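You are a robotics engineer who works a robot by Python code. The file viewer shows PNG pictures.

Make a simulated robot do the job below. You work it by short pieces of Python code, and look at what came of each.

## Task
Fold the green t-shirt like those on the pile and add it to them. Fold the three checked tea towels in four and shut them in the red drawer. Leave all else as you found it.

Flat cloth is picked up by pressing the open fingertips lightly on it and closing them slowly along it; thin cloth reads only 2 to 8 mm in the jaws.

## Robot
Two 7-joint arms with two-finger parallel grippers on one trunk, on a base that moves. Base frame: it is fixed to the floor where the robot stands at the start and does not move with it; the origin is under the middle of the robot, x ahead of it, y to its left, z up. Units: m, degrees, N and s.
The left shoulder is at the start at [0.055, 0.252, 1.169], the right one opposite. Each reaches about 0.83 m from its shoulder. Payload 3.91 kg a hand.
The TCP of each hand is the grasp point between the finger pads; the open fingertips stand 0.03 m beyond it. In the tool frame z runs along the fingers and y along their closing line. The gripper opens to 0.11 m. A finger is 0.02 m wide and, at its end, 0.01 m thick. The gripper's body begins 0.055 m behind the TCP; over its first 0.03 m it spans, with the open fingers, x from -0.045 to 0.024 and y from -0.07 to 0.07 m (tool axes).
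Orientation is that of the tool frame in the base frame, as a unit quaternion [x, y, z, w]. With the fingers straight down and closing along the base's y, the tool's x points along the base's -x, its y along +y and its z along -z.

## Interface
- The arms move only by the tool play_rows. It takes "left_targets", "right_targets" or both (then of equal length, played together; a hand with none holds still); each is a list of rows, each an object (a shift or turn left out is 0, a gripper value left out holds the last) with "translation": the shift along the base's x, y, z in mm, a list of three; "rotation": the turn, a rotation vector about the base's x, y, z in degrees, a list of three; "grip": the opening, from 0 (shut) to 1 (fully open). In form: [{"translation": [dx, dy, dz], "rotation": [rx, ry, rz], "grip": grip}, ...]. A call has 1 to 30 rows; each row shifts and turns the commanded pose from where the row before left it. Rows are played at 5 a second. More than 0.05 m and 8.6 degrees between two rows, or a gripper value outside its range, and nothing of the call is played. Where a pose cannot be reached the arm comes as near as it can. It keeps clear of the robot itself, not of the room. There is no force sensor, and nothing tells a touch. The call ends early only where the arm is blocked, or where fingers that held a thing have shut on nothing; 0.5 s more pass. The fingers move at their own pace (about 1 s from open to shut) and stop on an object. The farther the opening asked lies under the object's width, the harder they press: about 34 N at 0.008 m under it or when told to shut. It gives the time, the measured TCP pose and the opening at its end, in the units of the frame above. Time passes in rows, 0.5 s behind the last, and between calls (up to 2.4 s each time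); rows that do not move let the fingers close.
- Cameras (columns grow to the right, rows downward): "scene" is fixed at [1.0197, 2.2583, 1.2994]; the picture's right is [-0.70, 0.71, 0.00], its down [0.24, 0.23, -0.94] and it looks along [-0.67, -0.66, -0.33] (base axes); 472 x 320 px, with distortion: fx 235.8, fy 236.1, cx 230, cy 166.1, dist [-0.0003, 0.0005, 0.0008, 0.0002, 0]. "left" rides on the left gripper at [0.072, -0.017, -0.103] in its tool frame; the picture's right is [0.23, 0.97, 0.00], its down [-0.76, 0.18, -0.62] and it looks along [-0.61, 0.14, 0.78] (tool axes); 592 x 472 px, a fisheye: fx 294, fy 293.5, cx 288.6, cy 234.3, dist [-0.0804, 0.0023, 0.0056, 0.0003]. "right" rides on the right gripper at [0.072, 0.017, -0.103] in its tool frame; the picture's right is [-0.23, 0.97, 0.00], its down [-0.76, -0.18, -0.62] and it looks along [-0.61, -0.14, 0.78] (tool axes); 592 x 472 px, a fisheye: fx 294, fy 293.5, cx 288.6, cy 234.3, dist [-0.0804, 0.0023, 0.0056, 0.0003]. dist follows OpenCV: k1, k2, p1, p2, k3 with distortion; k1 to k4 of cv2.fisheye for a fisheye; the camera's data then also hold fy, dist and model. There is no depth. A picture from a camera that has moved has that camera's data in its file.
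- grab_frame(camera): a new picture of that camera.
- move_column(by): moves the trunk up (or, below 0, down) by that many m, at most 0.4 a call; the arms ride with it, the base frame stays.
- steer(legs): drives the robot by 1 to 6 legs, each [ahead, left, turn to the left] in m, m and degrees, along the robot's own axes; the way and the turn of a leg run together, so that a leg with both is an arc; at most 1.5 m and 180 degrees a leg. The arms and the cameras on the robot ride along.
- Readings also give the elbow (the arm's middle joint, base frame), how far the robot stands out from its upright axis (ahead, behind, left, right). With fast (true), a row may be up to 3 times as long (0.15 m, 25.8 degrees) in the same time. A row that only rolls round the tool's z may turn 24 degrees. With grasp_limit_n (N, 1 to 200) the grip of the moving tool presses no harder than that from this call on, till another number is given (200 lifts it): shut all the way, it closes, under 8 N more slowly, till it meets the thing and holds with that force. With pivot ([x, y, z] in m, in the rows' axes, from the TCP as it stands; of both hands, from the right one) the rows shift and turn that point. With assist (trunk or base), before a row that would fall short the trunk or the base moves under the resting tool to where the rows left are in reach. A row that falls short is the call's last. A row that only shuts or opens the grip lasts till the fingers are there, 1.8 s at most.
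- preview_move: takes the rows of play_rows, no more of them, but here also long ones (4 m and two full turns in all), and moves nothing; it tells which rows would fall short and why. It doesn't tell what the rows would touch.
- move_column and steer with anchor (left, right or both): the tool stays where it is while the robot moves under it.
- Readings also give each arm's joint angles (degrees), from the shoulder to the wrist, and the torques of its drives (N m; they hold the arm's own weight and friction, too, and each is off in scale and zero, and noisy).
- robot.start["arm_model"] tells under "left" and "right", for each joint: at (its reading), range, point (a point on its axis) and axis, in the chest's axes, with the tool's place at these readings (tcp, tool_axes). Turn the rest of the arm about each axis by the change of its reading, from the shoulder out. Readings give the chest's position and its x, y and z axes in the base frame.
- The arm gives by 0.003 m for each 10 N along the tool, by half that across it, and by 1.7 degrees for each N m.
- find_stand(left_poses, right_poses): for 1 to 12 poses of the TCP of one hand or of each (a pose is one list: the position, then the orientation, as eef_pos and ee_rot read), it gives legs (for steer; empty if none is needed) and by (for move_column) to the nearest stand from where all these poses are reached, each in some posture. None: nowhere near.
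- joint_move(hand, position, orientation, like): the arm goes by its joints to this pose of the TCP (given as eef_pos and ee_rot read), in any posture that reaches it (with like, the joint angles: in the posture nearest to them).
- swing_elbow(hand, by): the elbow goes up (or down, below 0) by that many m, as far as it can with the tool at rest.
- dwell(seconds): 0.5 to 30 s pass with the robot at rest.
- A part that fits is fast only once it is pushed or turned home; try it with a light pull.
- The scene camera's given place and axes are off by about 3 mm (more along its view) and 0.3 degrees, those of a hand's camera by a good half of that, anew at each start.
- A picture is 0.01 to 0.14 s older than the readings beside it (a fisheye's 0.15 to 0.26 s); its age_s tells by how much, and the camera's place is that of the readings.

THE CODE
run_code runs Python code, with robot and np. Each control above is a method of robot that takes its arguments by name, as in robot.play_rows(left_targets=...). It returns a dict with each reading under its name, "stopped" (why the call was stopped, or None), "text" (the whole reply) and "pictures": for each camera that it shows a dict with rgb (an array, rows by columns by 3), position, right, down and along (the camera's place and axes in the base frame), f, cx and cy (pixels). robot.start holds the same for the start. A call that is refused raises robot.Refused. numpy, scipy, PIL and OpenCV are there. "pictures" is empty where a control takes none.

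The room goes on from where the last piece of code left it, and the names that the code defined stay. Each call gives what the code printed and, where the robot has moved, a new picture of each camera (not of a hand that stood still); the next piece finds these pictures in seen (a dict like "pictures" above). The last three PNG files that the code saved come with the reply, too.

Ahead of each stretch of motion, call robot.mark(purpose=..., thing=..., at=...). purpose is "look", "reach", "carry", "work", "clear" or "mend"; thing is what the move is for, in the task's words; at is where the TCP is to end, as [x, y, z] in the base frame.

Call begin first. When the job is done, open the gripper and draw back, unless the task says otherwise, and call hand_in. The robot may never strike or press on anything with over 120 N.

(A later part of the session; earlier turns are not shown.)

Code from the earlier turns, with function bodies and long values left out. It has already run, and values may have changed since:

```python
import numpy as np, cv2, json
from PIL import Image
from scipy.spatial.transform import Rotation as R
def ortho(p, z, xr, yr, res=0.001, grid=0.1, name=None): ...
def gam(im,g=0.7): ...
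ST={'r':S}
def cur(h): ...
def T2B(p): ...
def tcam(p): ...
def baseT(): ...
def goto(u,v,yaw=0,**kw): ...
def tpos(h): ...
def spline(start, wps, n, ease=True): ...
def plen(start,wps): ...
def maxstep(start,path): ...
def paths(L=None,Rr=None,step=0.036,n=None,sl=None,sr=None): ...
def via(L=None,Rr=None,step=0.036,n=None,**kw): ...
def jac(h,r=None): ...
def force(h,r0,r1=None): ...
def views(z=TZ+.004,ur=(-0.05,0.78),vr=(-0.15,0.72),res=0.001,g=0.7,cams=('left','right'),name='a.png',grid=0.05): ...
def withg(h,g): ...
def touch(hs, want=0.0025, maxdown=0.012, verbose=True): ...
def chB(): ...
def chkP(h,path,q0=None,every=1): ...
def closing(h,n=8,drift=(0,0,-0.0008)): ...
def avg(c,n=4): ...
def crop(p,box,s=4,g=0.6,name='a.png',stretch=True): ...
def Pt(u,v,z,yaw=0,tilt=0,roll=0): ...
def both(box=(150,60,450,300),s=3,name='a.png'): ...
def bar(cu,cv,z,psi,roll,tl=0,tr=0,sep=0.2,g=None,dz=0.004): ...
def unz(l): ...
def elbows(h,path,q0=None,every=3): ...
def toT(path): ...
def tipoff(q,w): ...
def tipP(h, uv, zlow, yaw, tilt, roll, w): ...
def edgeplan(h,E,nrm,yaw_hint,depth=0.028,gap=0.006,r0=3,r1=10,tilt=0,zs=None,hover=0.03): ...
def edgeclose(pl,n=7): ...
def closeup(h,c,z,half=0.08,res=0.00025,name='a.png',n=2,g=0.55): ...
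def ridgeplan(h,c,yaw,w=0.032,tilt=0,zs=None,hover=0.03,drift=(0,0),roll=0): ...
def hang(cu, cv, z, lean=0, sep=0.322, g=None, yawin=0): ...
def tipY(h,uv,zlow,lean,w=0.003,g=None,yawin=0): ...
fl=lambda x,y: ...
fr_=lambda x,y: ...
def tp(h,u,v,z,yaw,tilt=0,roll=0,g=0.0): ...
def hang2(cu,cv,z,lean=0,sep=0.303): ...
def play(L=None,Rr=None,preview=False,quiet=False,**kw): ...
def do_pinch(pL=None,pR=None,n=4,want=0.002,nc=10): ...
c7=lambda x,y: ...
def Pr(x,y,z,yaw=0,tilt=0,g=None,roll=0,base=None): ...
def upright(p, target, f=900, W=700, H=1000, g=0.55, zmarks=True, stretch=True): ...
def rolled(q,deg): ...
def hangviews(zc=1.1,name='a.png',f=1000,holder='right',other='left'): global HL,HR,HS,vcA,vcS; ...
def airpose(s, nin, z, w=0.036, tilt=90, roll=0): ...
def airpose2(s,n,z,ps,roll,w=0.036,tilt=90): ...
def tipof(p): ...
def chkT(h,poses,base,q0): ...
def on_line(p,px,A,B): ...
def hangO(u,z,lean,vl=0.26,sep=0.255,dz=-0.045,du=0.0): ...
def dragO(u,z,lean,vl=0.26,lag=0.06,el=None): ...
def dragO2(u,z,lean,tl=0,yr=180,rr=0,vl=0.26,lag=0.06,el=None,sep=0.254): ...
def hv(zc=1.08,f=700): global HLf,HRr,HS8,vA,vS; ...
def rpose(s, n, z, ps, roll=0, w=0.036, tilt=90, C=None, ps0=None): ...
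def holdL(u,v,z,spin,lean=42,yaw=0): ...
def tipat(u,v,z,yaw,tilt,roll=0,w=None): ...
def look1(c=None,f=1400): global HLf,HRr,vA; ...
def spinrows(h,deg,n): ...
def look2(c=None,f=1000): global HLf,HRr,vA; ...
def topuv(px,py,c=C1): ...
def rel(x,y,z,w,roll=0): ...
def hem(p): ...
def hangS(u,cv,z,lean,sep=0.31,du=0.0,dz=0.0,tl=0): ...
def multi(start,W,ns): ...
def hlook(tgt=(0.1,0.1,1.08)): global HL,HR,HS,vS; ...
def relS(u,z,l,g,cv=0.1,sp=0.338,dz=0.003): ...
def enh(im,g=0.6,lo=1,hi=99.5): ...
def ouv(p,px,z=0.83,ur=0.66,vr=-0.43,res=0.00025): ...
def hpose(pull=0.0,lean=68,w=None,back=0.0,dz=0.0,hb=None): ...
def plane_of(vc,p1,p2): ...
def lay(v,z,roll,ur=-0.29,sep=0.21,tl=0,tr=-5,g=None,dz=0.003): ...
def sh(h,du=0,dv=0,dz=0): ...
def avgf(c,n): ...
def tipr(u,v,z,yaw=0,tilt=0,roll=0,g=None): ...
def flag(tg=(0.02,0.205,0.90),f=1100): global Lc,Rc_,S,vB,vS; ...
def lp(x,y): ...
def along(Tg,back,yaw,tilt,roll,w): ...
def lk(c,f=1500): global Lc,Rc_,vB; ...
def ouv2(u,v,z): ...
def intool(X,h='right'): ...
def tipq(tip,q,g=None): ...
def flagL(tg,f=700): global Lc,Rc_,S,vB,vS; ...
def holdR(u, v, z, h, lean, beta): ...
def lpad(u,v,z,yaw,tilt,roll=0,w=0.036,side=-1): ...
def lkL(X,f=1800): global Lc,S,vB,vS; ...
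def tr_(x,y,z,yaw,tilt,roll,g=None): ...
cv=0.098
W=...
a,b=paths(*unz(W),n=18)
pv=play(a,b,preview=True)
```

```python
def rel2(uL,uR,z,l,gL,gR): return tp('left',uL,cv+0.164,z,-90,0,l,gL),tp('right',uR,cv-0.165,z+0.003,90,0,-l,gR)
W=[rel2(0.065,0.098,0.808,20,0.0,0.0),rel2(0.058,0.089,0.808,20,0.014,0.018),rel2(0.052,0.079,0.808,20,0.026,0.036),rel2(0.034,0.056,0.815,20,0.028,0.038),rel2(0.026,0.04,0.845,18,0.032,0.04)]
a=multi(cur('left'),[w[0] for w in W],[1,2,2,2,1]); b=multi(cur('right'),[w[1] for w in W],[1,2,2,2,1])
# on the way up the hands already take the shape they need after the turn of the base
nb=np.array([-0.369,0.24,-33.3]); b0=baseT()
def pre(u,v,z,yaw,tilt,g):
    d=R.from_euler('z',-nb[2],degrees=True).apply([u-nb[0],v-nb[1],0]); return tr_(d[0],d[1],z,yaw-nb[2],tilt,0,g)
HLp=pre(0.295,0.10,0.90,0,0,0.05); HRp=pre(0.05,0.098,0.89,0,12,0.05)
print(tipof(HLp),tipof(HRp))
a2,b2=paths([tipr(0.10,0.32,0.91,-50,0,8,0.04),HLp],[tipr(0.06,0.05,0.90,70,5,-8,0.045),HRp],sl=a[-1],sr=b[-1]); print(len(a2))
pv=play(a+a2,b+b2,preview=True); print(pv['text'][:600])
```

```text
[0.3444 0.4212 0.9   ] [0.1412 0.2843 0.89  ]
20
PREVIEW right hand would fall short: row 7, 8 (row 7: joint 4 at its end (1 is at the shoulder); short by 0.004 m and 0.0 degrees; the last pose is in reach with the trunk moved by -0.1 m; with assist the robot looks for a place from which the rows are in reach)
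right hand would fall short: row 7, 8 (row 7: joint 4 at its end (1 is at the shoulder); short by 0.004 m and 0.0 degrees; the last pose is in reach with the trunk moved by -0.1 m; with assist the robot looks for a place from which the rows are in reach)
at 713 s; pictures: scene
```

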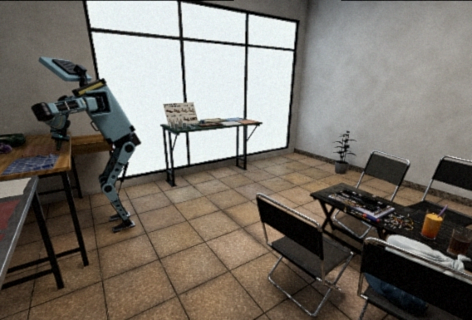

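```python
W=[rel2(0.065,0.098,0.808,20,0.0,0.0),rel2(0.058,0.089,0.808,19,0.014,0.018),rel2(0.052,0.079,0.808,17,0.026,0.036),rel2(0.034,0.057,0.815,12,0.028,0.038),rel2(0.03,0.05,0.845,8,0.032,0.04)]
a=multi(cur('left'),[w[0] for w in W],[1,2,2,2,1]); b=multi(cur('right'),[w[1] for w in W],[1,2,2,2,1])
HLp=tipr(0.295,0.10,0.875,0,0,0,0.05); HRp=tipr(0.05,0.098,0.87,0,6,0,0.05)
a2,b2=paths([tipr(0.10,0.25,0.90,-65,0,4,0.04),tipr(0.24,0.17,0.90,-25,0,0,0.045),HLp],[tipr(0.055,-0.04,0.89,65,0,-4,0.045),tipr(0.055,0.03,0.89,28,3,0,0.048),HRp],sl=a[-1],sr=b[-1]); print(len(a2))
pv=play(a+a2,b+b2,preview=True); print(pv['text'][:600])
elbows('left',a+a2,every=6); elbows('right',b+b2,every=6)
```

```text
15
PREVIEW every row is in reach
every row is in reach
left 1 [0.055 0.262 0.84 ] [ 108.   24. -118.  132.   47.  -80.   28.] 0.1mm elbow [0.078 0.537 1.128]
left 7 [0.028 0.262 0.849] [ 109.   25. -115.  134.   56.  -79.   26.] 0.2mm elbow [0.077 0.541 1.133]
left 13 [0.103 0.248 0.93 ] [ 116.   26. -102.  119.   84.  -81.   30.] 0.0mm elbow [0.078 0.545 1.18 ]
left 19 [0.253 0.157 0.929] [113.   4. -98.  70.  92. -82.  46.] 0.0mm elbow [0.1   0.422 1.16 ]
left 23 [0.295 0.1   0.905] [108. -14. -98.  38.  93. -82.  51.] 0.2mm elbow [0.081 0.319 1.137]
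right 1 [ 0.088 -0.067  0.843] [ 109.   58. -119.  136.   42.  -69.    2.] 0.0mm elbow [-0.034 -0.346  1.141]
right 7 [ 0.051 -0.067  0.853] [ 112.   59. -119.  140.   52.  -71.   -1.] 0.2mm elbow [-0.04  -0.351  1.149]
right 13 [ 0.053 -0.037  0.92 ] [ 119.   53. -110.  139.   77.  -79.   23.] 0.2mm elbow [-0.009 -0.328  1.181]
right 19 [0.052 0.047 0.918] [ 114.   38. -104.  134.   77.  -79.   78.] 0.0mm elbow [ 0.049 -0.26   1.165]
right 23 [0.047 0.098 0.9  ] [ 110.   27. -103.  130.   72.  -82.  106.] 0.1mm elbow [ 0.078 -0.202  1.144]
at 713 s; pictures: scene
```

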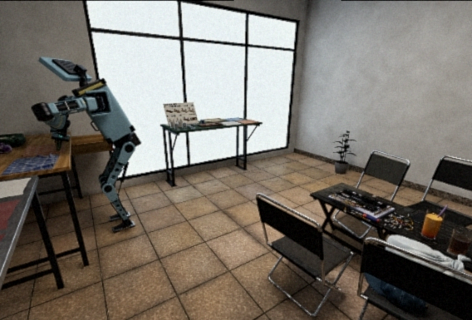

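```python
robot.mark(purpose='reach',thing='orange checked tea towel, middle line',at=list(map(float,HRp[0])))
r=play(a+a2,b+b2)
Lc=tcam(avg('left',6)); Rc_=tcam(avg('right',6))
Image.fromarray(np.hstack([gam(ortho(p,0.803,(-0.02,0.36),(-0.12,0.32),0.00065,0.05),0.7) for p in (Lc,Rc_)])).save('a.png')
Image.fromarray(np.vstack([enh(ortho(Lc,0.812,(0.26,0.34),(-0.10,0.30),0.0003,0.02),0.7),enh(ortho(Rc_,0.803,(0.01,0.09),(-0.10,0.30),0.0003,0.02),0.7)])).save('b.png')
```

```text
t=717.9 stopped=None base=[0.3322, 0.0668, -12.4] chest=[0.3672, 0.061, 1.1771]
 left p=[ 0.8849 -0.1295  0.9049] w=0.0498 q=[107.8, -13.9, -96.6, 36.9, 91.1, -82.5, 50.8] elbow=[0.7218, 0.13, 1.135] err=[ 0.7  0.3 -0.1]
 right p=[ 0.6426 -0.0778  0.8995] w=0.0489 q=[110.0, 27.0, -103.2, 130.5, 71.8, -82.4, 105.8] elbow=[0.6061, -0.3773, 1.1429] err=[ 1.  -0.2 -0.3]
at 718 s; pictures: scene, right, left, a.png, b.png
```

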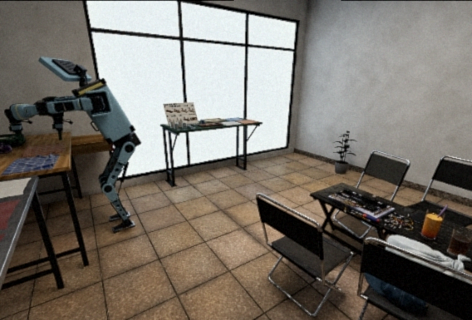

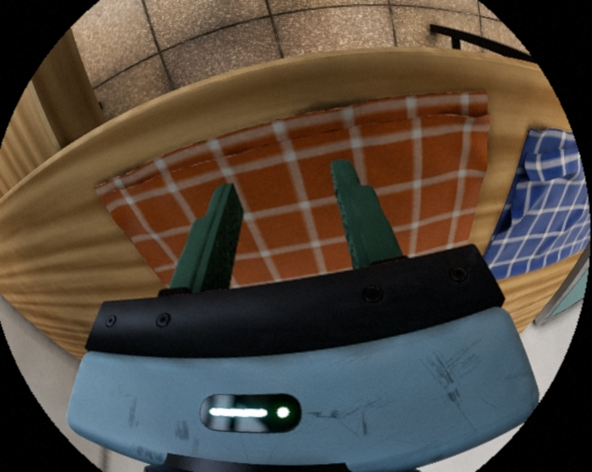

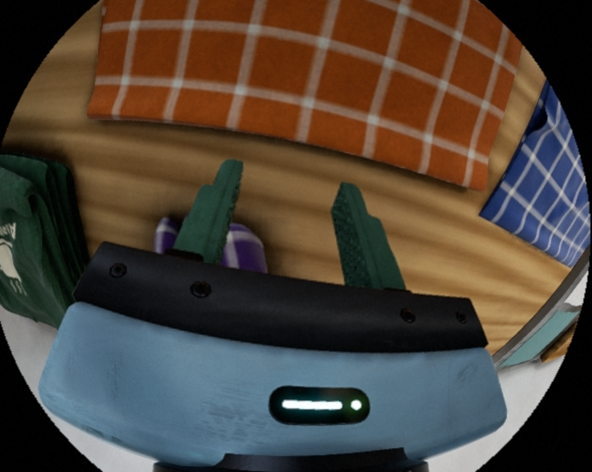

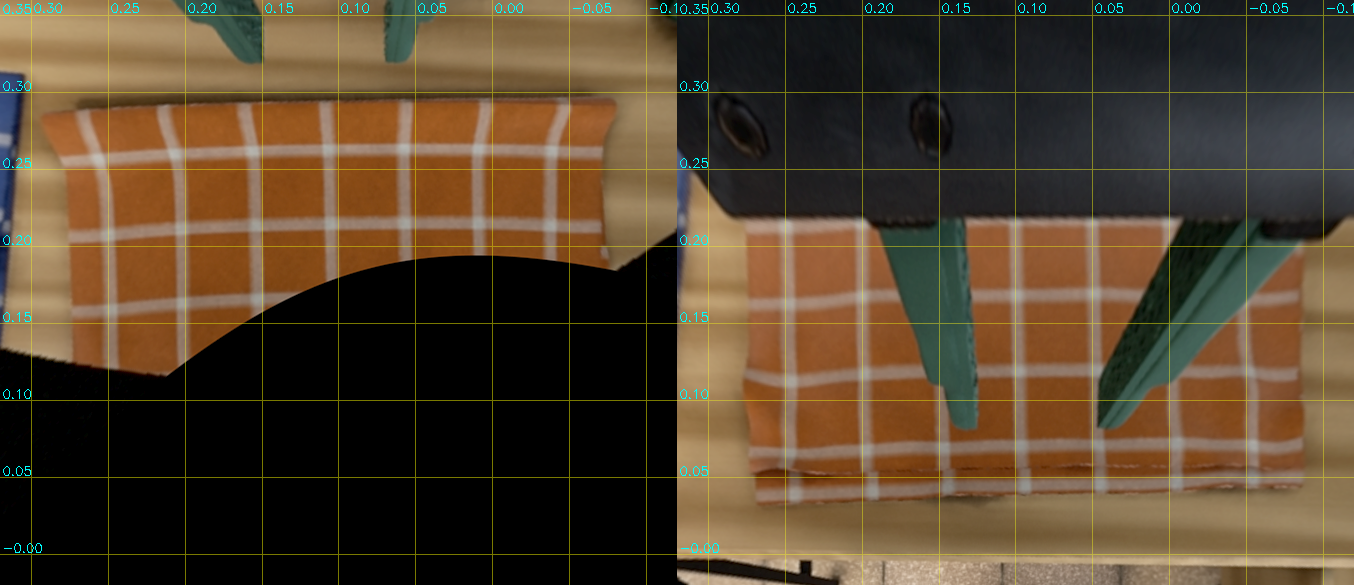

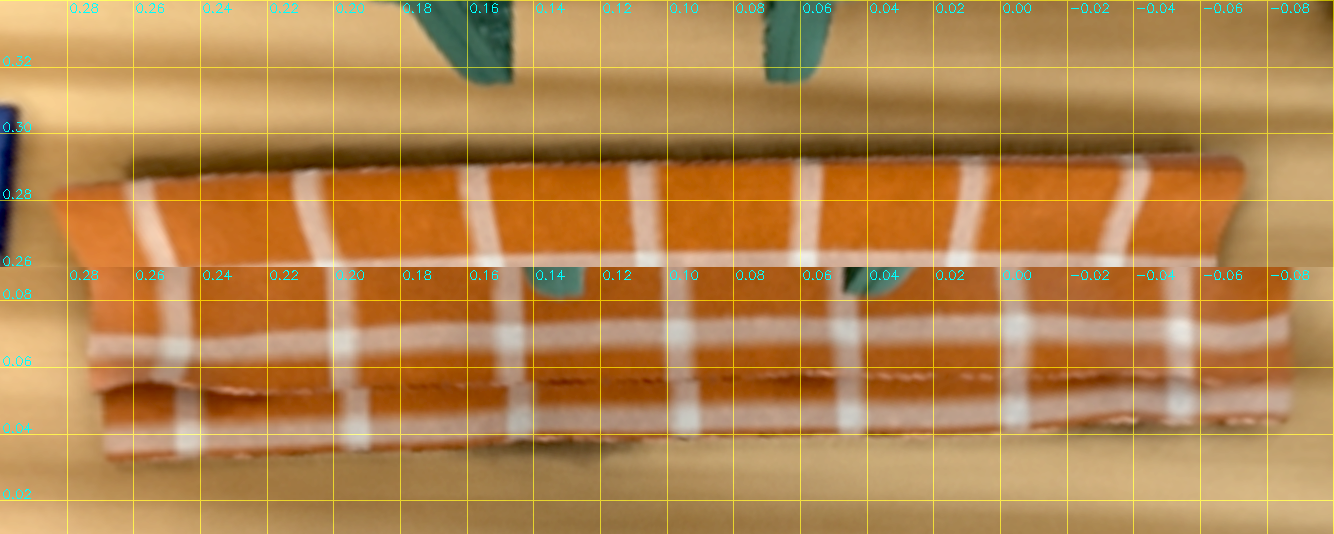

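```python
pL=ridgeplan('left',(0.278,0.103),0,w=0.05,tilt=0)
pR=ridgeplan('right',(0.047,0.0925),0,w=0.05,tilt=-2)
a,b=paths([pL['down']],[pR['down']],n=5)
pv=play(a,b,preview=True); print(pv['text'][:300])
if 'every row' in pv['text']:
    robot.mark(purpose='reach',thing='orange checked tea towel, middle line',at=list(map(float,pR['down'][0])))
    r=do_pinch(pL,pR,n=5,want=0.002,nc=9)
    Lc=avg('left',6); Rc_=avg('right',6)
    Image.fromarray(np.hstack([crop(Lc,(220,100,380,240),s=4,g=0.6,name=None),crop(Rc_,(200,100,360,240),s=4,g=0.6,name=None)])).save('b.png')
```

```text
PREVIEW every row is in reach
every row is in reach
{'left': (0.8279, np.float64(2.4)), 'right': (0.8334, np.float64(4.1))}
t=727.1 stopped=None base=[0.3322, 0.0668, -12.4] chest=[0.366, 0.0612, 1.1779]
 left p=[ 0.8691 -0.1226  0.8279] w=0.0000 q=[101.2, -13.1, -101.9, 38.6, 89.7, -74.8, 52.9] elbow=[0.718, 0.1361, 1.0972] err=[0.8 0.5 2.4]
 right p=[ 0.6424 -0.0835  0.8334] w=0.0057 q=[102.5, 27.7, -107.0, 121.9, 71.1, -76.4, 97.8] elbow=[0.597, -0.3801, 1.1032] err=[ 0.8 -0.3  4.1]
at 727 s; pictures: scene, right, left, b.png
```

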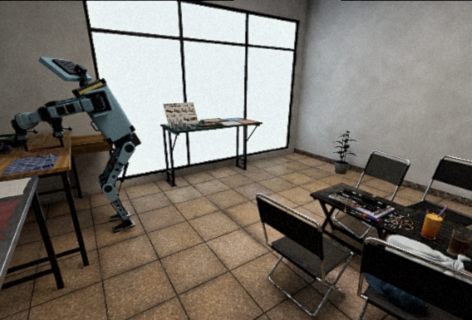

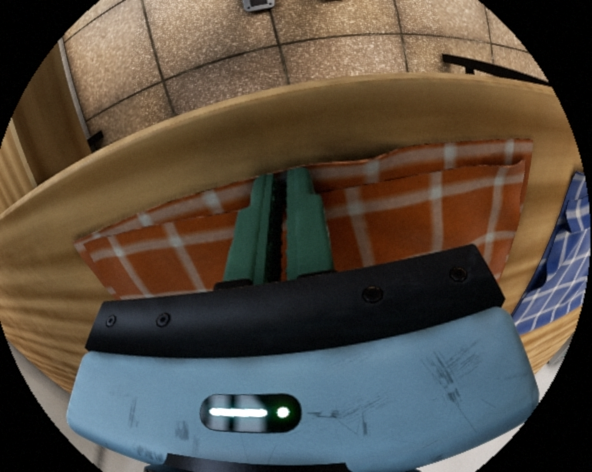

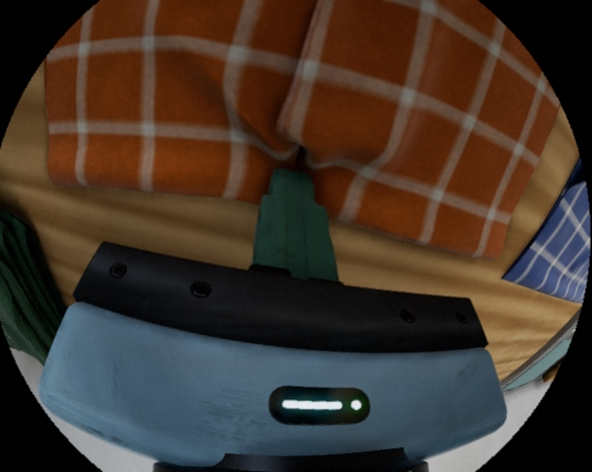

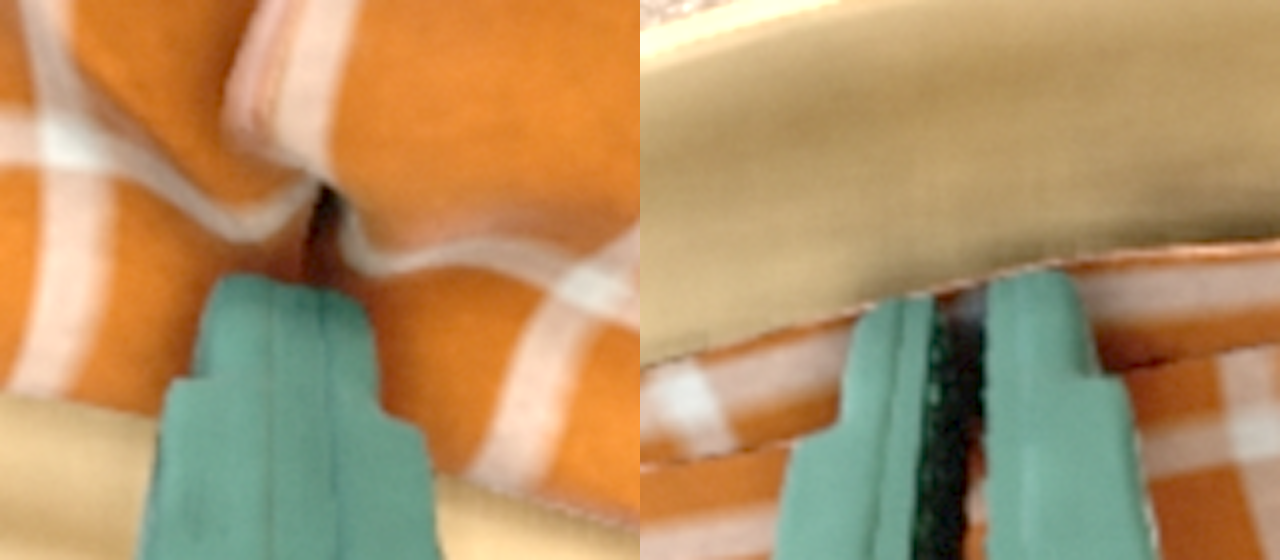

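```python
Lc=tcam(avg('left',8)); Rc_=tcam(avg('right',12))
Image.fromarray(np.hstack([gam(ortho(p,0.803,(-0.02,0.36),(-0.12,0.32),0.00065,0.05),0.7) for p in (Lc,Rc_)])).save('a.png')
crop(Rc_,(225,145,345,285),s=7,g=0.45,name='b.png')
print(tipoff.__doc__)
```

```text
None
at 727 s; pictures: a.png, b.png
```

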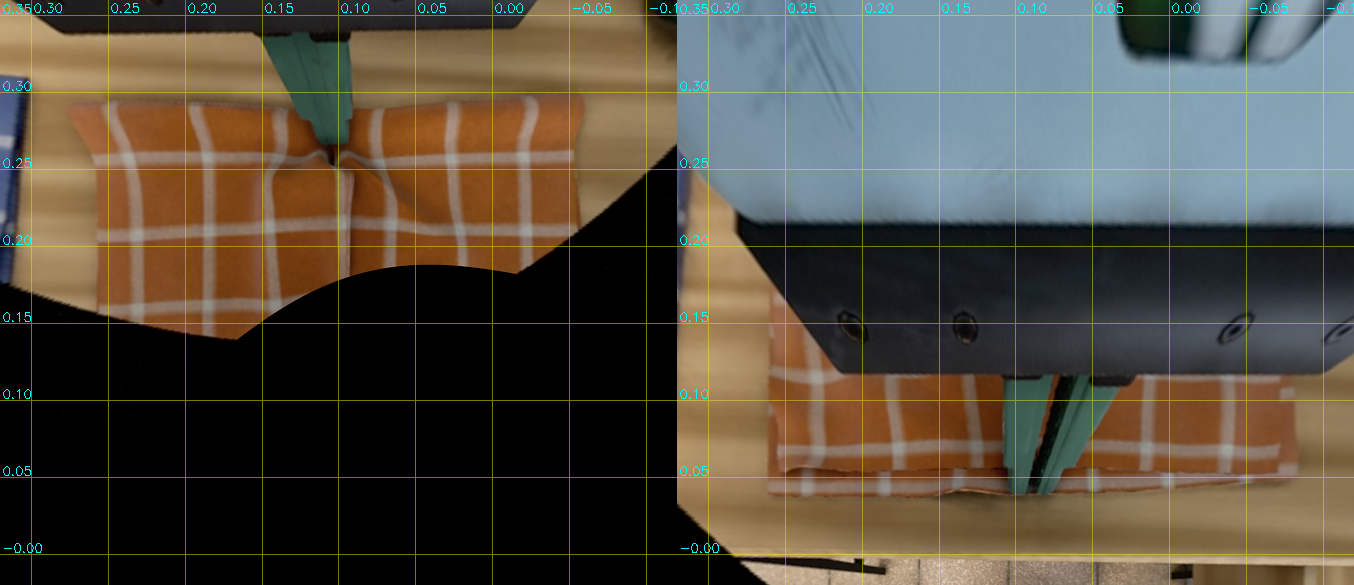

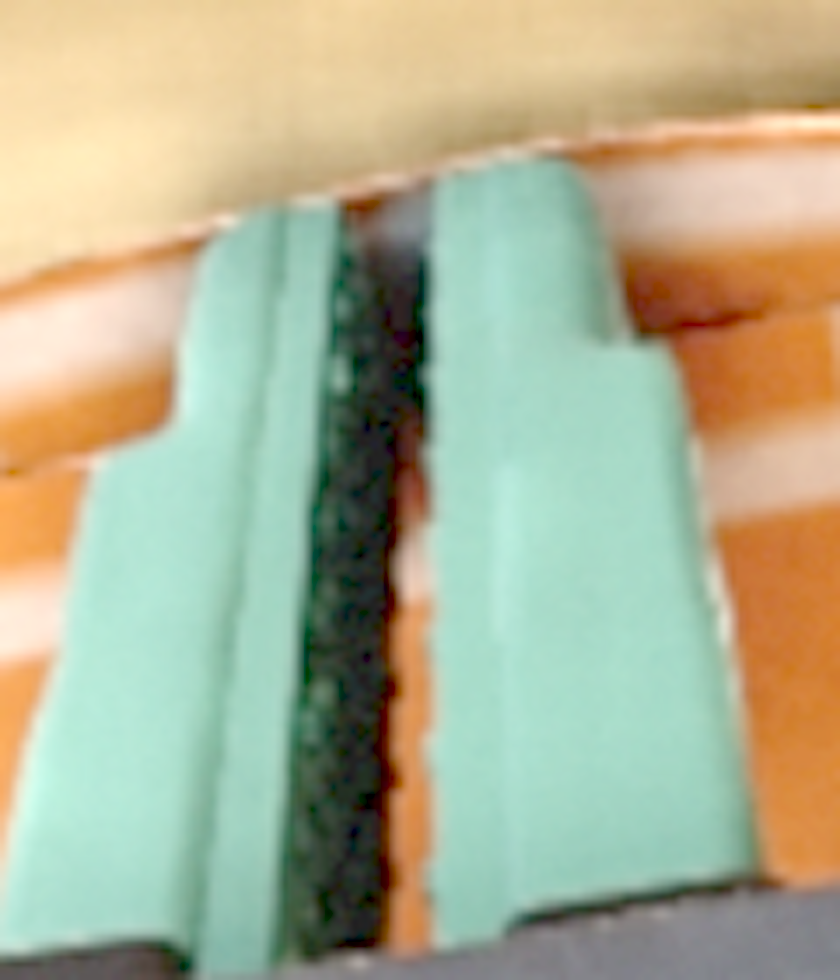

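```python
robot.mark(purpose='mend',thing='orange checked tea towel: pinch the middle line again',at=list(map(float,pR['down'][0])))
a=multi(cur('left'),[tipr(0.278,0.103,0.798,0,0,0,0.02),tipr(0.276,0.103,0.80,0,0,0,0.04),tipr(0.272,0.103,0.83,0,0,0,0.06)],[2,2,2])
b=multi(cur('right'),[tipr(0.047,0.0925,0.806,0,-2,0,0.02),tipr(0.044,0.0925,0.812,0,-2,0,0.036),tipr(0.04,0.0925,0.828,0,-3,0,0.052)],[2,2,2])
r=play(a,b,quiet=True)
Lc=tcam(avg('left',8)); Rc_=tcam(avg('right',8))
Image.fromarray(np.hstack([gam(ortho(p,0.803,(-0.02,0.36),(-0.12,0.32),0.00065,0.05),0.7) for p in (Lc,Rc_)])).save('a.png')
Image.fromarray(np.hstack([crop(Lc,(190,50,410,240),s=3,g=0.6,name=None),crop(Rc_,(180,70,400,260),s=3,g=0.6,name=None)])).save('b.png')
```

```text
at 729 s; pictures: scene, right, left, a.png, b.png
```

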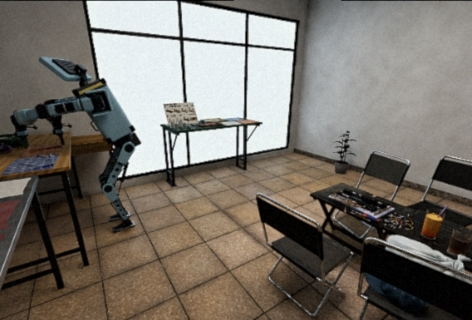

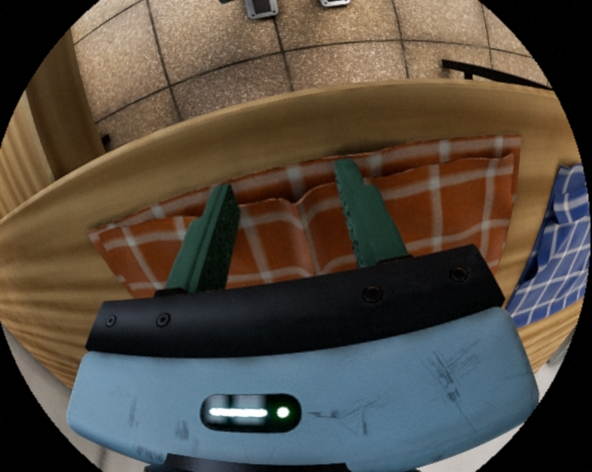

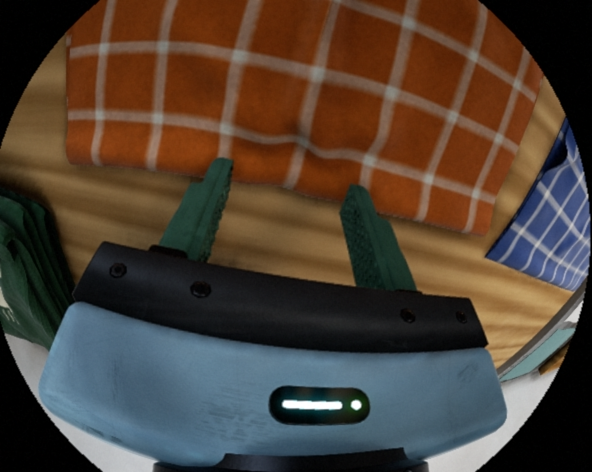

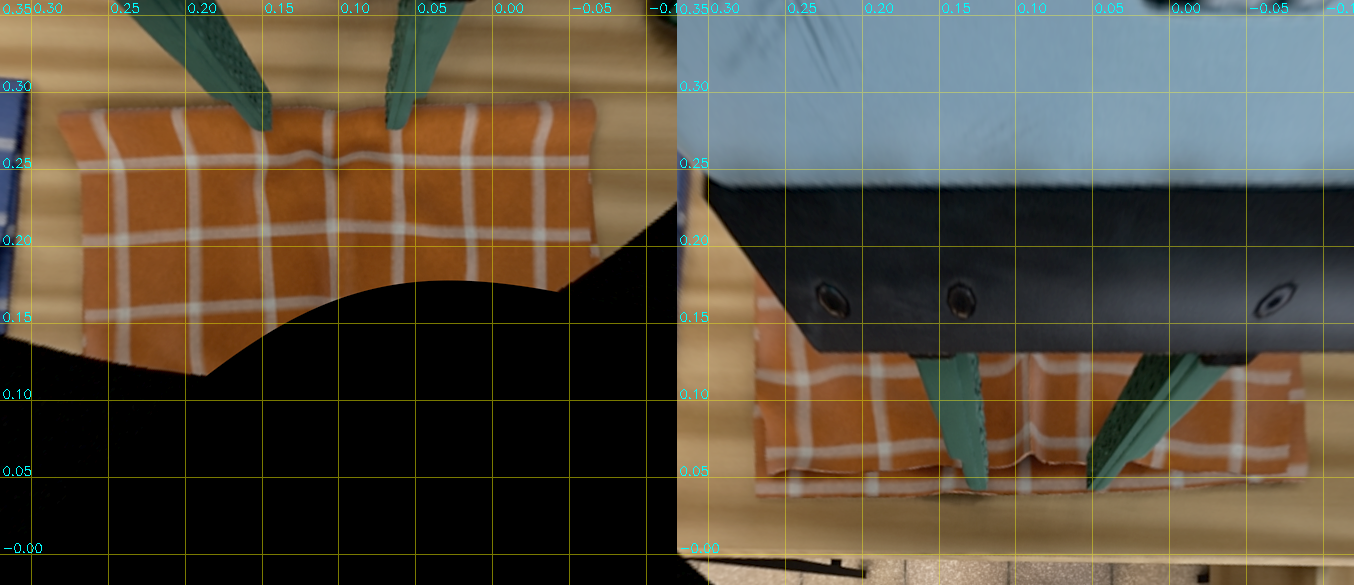

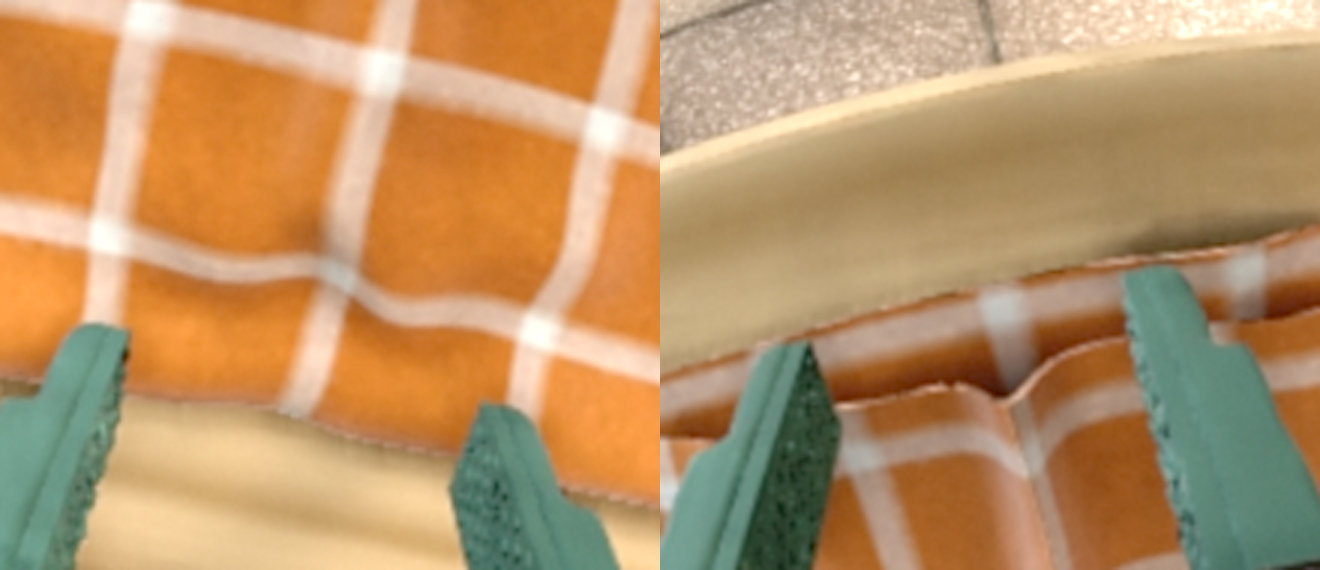

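```python
pL=ridgeplan('left',(0.265,0.104),0,w=0.064,tilt=0)
pR=ridgeplan('right',(0.0425,0.0925),0,w=0.052,tilt=-2)
r=do_pinch(pL,pR,n=3,want=0.002,nc=11)
Lc=avg('left',6); Rc_=avg('right',6)
Image.fromarray(np.hstack([crop(Lc,(220,100,380,240),s=4,g=0.6,name=None),crop(Rc_,(200,100,360,240),s=4,g=0.6,name=None)])).save('b.png')
```

```text
{'left': (0.8279, np.float64(2.4)), 'right': (0.8327, np.float64(3.4))}
t=738.8 stopped=None base=[0.3322, 0.0668, -12.4] chest=[0.3659, 0.0614, 1.1786]
 left p=[ 0.8562 -0.1202  0.8282] w=0.0072 q=[101.0, -10.4, -100.9, 45.4, 87.5, -75.0, 56.9] elbow=[0.7261, 0.149, 1.0969] err=[ 0.4 -0.9  2.7]
 right p=[ 0.6379 -0.0822  0.8327] w=0.0024 q=[102.0, 27.6, -107.1, 122.3, 70.9, -76.5, 98.6] elbow=[0.5971, -0.3788, 1.1021] err=[0.7 0.  3.4]
at 739 s; pictures: scene, right, left, b.png
```

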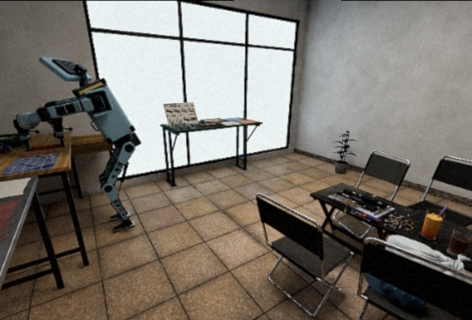

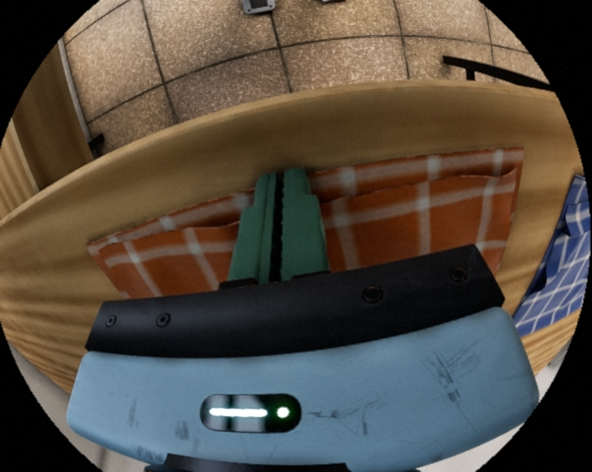

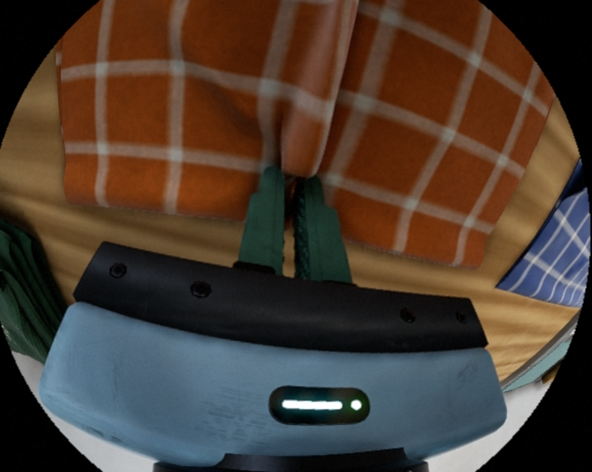

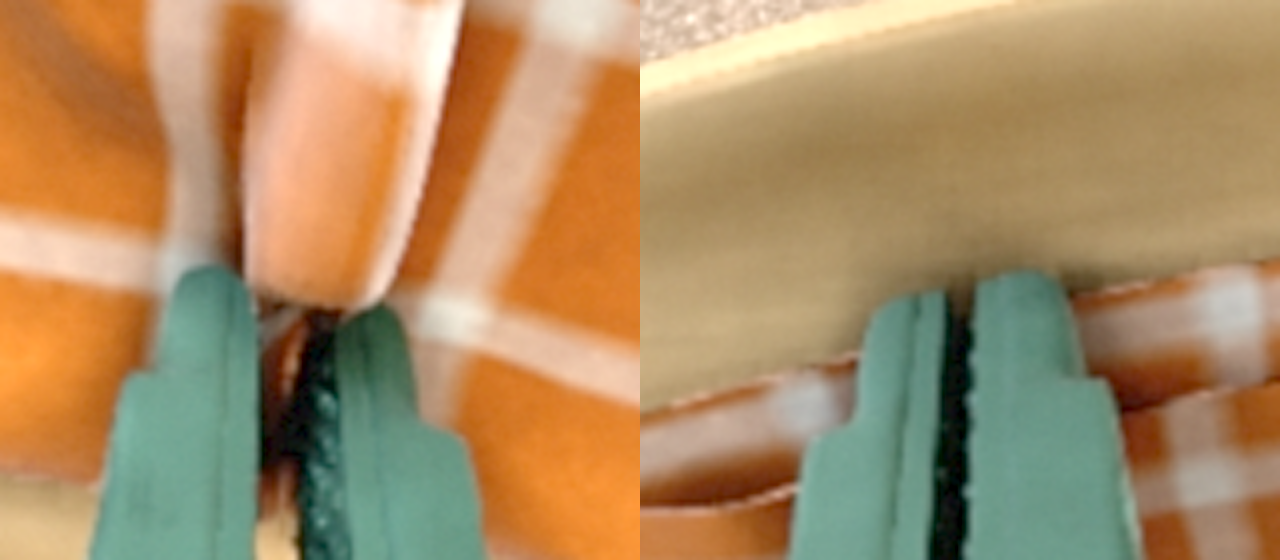

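```python
robot.mark(purpose='work',thing='orange checked tea towel: second fold by lifting its middle line',at=list(map(float,cur('right')[0]+np.array([0,0,0.2]))))
r=via([sh('left',-0.002,0,0.045)],[sh('right',0,0,0.045)],n=4)
Lc=avg('left',6); Rc_=avg('right',6)
Image.fromarray(np.hstack([crop(Lc,(200,60,400,240),s=3,g=0.6,name=None),crop(Rc_,(180,80,380,260),s=3,g=0.6,name=None)])).save('b.png')
```

```text
t=740.1 stopped=None base=[0.3322, 0.0668, -12.4] chest=[0.3669, 0.0609, 1.1782]
 left p=[ 0.8546 -0.1187  0.871 ] w=0.0036 q=[106.3, -8.1, -100.7, 51.8, 90.6, -77.7, 60.0] elbow=[0.7371, 0.16, 1.1239] err=[0.7 0.2 0.5]
 right p=[ 0.6381 -0.0832  0.8746] w=0.0021 q=[106.8, 28.5, -104.2, 125.5, 77.1, -78.9, 99.1] elbow=[0.599, -0.384, 1.1279] err=[ 0.9 -1.   0.3]
at 740 s; pictures: scene, right, left, b.png
```

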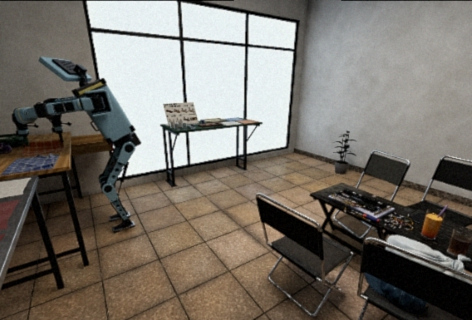

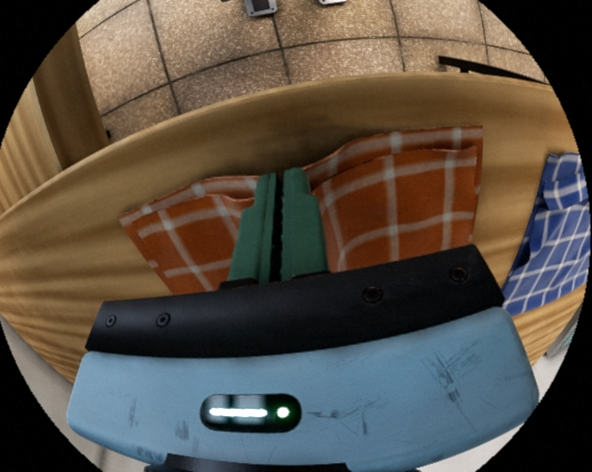

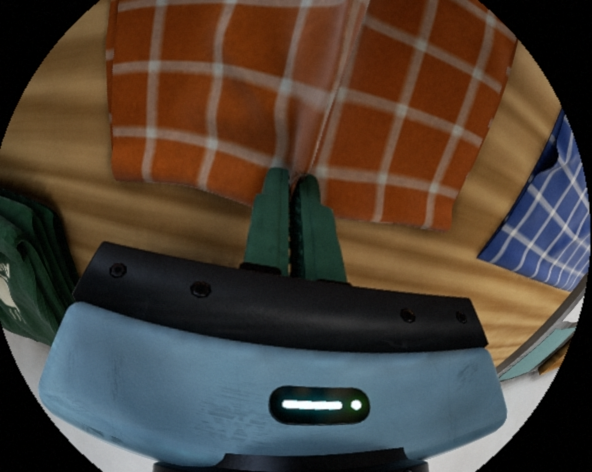

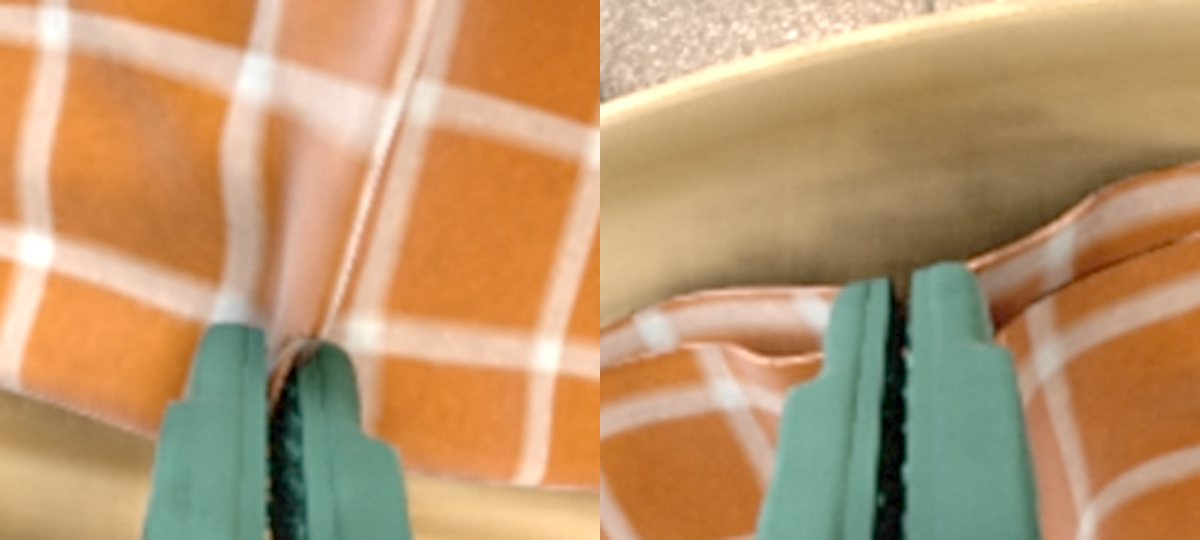

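```python
r=via([sh('left',-0.002,0,0.165)],[sh('right',0,0,0.16)],n=10)
Lc=avg('left',6); Rc_=avg('right',6); S=tcam(avg('scene',16))
Image.fromarray(np.hstack([crop(Lc,(200,0,400,240),s=3,g=0.6,name=None),crop(Rc_,(180,30,380,270),s=3,g=0.6,name=None)])).save('b.png')
im,_=upright(S,[0.16,0.1,0.93],f=4000,W=800,H=600,g=0.7); Image.fromarray(im).save('a.png')
```

```text
t=742.9 stopped=None base=[0.3322, 0.0668, -12.4] chest=[0.3669, 0.061, 1.1783]
 left p=[ 0.853  -0.1191  1.0359] w=0.0036 q=[120.6, -6.2, -91.4, 55.9, 97.3, -91.9, 62.0] elbow=[0.7419, 0.169, 1.2111] err=[ 1.1 -0.7  0.4]
 right p=[ 0.638  -0.0831  1.034 ] w=0.0021 q=[122.0, 29.9, -88.0, 128.1, 101.9, -89.7, 98.6] elbow=[0.5939, -0.3901, 1.217] err=[ 0.8 -0.9 -0.3]
at 743 s; pictures: scene, right, left, b.png, a.png
```

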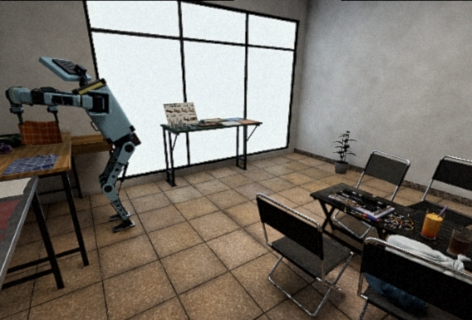

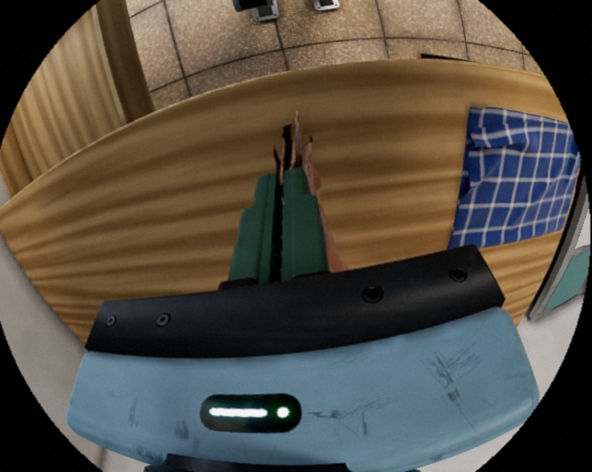

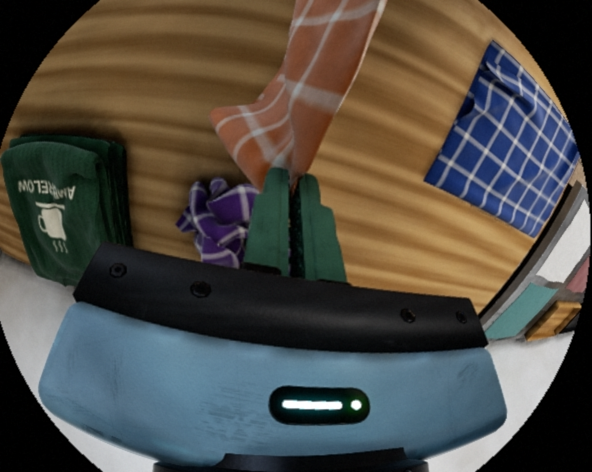

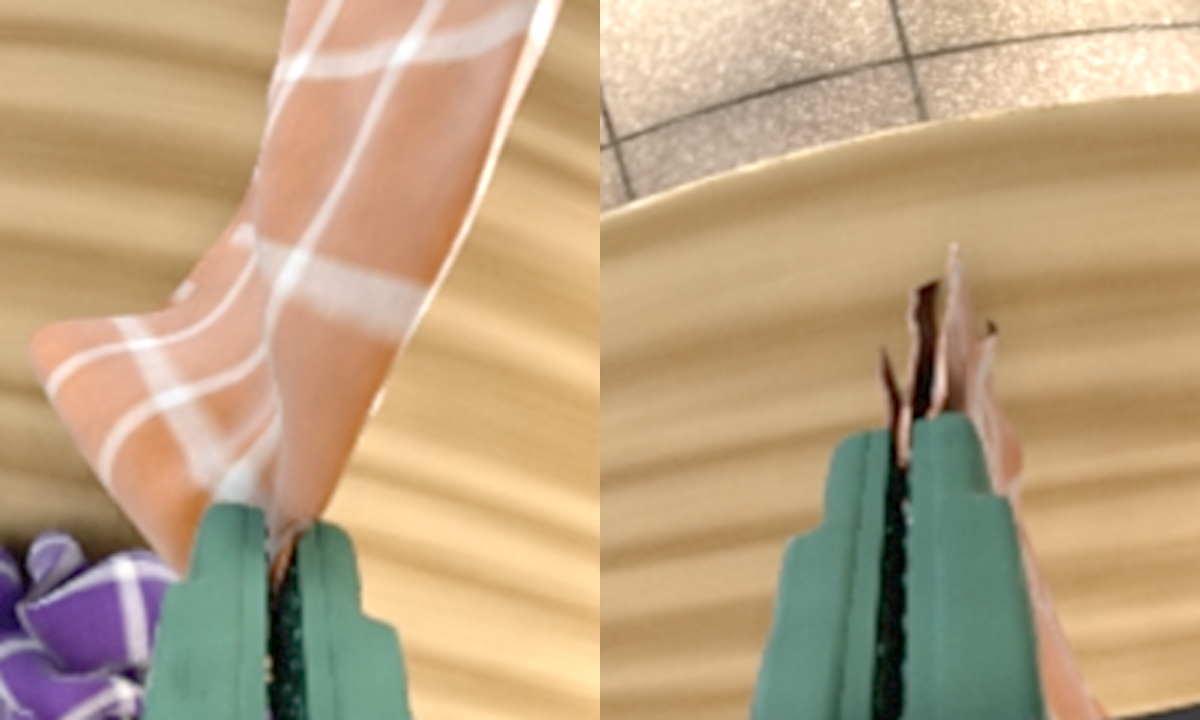

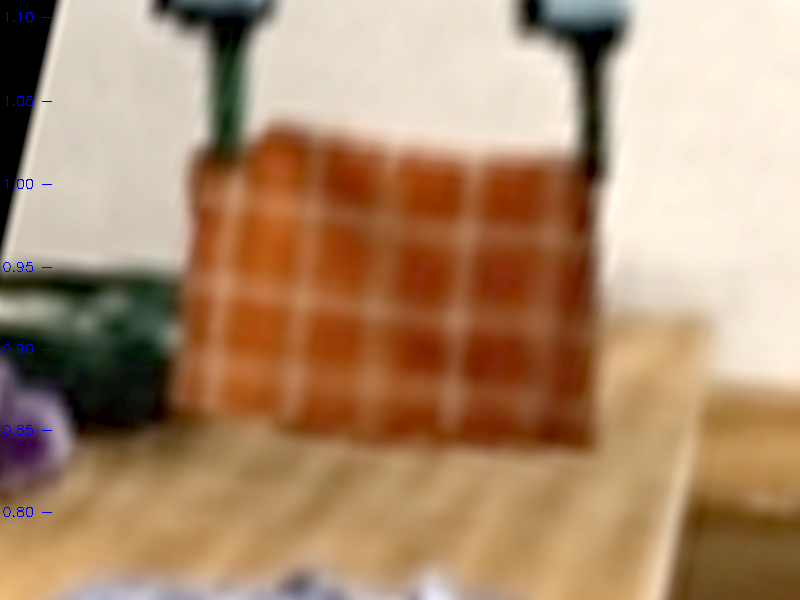

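```python
SEP=float(np.linalg.norm((tipof(cur('left'))-tipof(cur('right')))[:2])); print(SEP)
def lay(v,z,roll,ur=-0.293,tl=6,tr=-4,gl=None,gr=None,dz=0.0,dv=0.010):
    return tipr(ur+np.sqrt(SEP**2-dv**2),v+dv,z,0,tl,roll,gl),tipr(ur,v,z+dz,0,tr,roll,gr)
robot.mark(purpose='carry',thing='orange checked tea towel to the red drawer',at=list(map(float,lay(-0.42,0.68,-22)[1][0])))
r=goto(-0.255,0.165,-80)
tl,tr=tipof(cur('left')),tipof(cur('right')); print(tl,tr)
def barp(c,psi,z,roll,tl_,tr_):
    d=np.array([np.cos(np.radians(psi)),np.sin(np.radians(psi))])*SEP/2
    return tipr(c[0]+d[0],c[1]+d[1],z,psi-2.6,tl_,roll),tipr(c[0]-d[0],c[1]-d[1],z,psi-2.6,tr_,roll)
c0=(tl+tr)[:2]/2; p0=np.degrees(np.arctan2(*(tl-tr)[1::-1])); print(c0,p0)
c1=np.array([-0.293+SEP/2,-0.535]); n=16; t=np.arange(1,n+1)/n; s=0.5*t+0.5*(3*t*t-2*t**3)
W=[barp(c0+(c1-c0)*x**1.3,p0+(2.6-p0)*x,1.005-0.115*x**2,-26*x**2,6*x,-2-2*x) for x in s]
a,b=unz(W); print(maxstep(cur('left'),a),maxstep(cur('right'),b))
pv=play(a,b,preview=True); print(pv['text'][:600])
if 'every row' in pv['text'] and not r['stopped']:
    r=play(a,b)
    Lc=tcam(avg('left',6)); Rc_=tcam(avg('right',6))
    Image.fromarray(np.hstack([enh(ortho(p,0.662,(-0.40,0.05),(-0.68,-0.10),0.0009,0.05),0.7) for p in (Lc,Rc_)])).save('a.png')
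```

```text
0.21880242229006513
t=747.3 stopped=None base=[0.3582, 0.0591, -93.1] chest=[0.3584, 0.0187, 1.1783]
 left p=[ 0.2607 -0.49    1.0359] w=0.0036 q=[120.6, -6.1, -91.5, 56.1, 97.3, -91.9, 62.2] elbow=[0.527, -0.334, 1.211] err=[0. 0. 0.]
 right p=[ 0.2609 -0.2724  1.0337] w=0.0021 q=[122.0, 29.9, -88.0, 128.2, 101.8, -89.7, 98.6] elbow=[-0.0502, -0.2789, 1.2171] err=[0. 0. 0.]
baseT [ -0.2595   0.1696 -80.5   ]
[-0.235  -0.3876  1.0059] [-0.2822 -0.1741  1.0037]
[-0.2586 -0.2809] -77.53819360611317
0.7865718671975207 0.7757517453706078
PREVIEW every row is in reach
every row is in reach
t=751.0 stopped=None base=[0.3582, 0.0591, -93.1] chest=[0.3582, 0.0188, 1.1781]
 left p=[ 0.3858 -0.6502  0.9176] w=0.0036 q=[109.9, 5.3, -101.0, 51.8, 71.3, -63.1, 135.7] elbow=[0.593, -0.345, 1.1442] err=[-0.3  0.4  0.8]
 right p=[ 0.1759 -0.6133  0.917 ] w=0.0024 q=[110.5, 19.0, -100.5, 68.4, 65.4, -69.9, -22.6] elbow=[0.0091, -0.3059, 1.1481] err=[0.1 0.4 0.1]
at 751 s; pictures: scene, right, left, a.png
```

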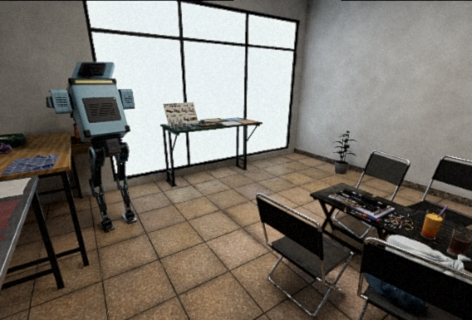

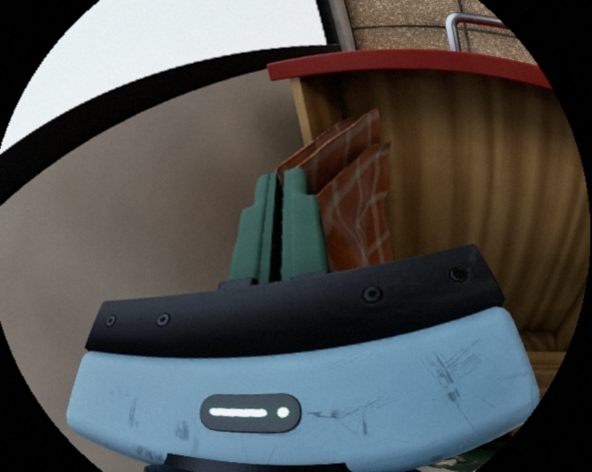

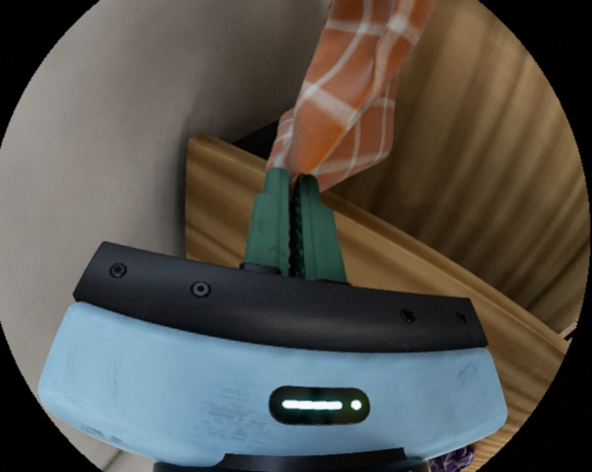

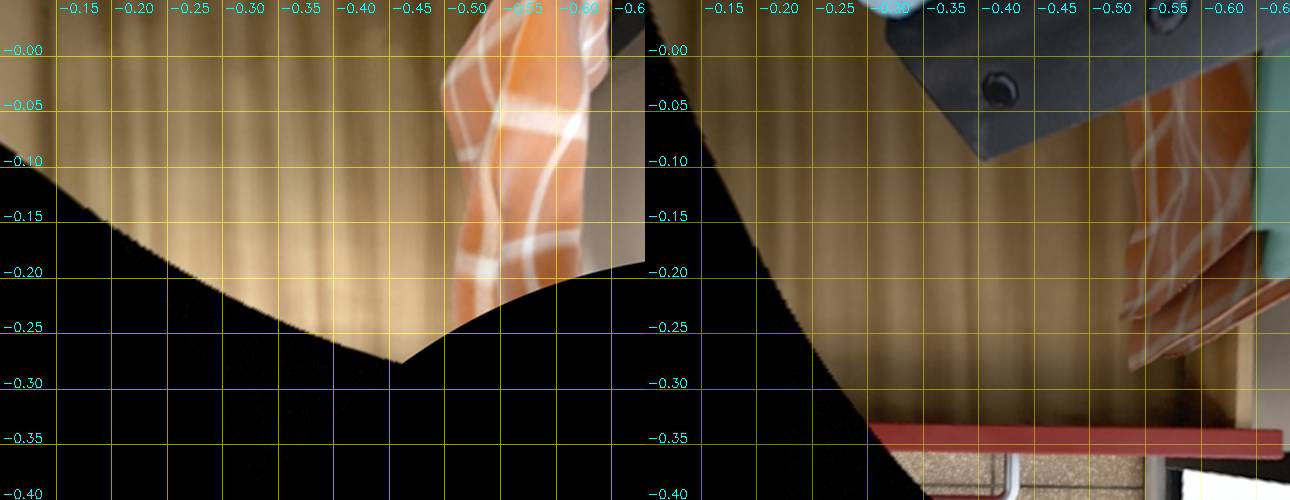

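```python
Rc_=tcam(avg('right',16)); Lc=tcam(avg('left',8)); print(Rc_['position'],Lc['position'])
Image.fromarray(np.hstack([enh(ortho(Rc_,z,(-0.40,-0.10),(-0.68,-0.40),0.0005,0.02),0.55) for z in (0.75,0.662)])).save('a.png')
crop(Rc_,(250,40,450,280),s=4,g=0.55,name='b.png')
```

```text
[-0.3566 -0.4634  1.0065] [-0.162  -0.4902  1.0104]
at 753 s; pictures: a.png, b.png
```

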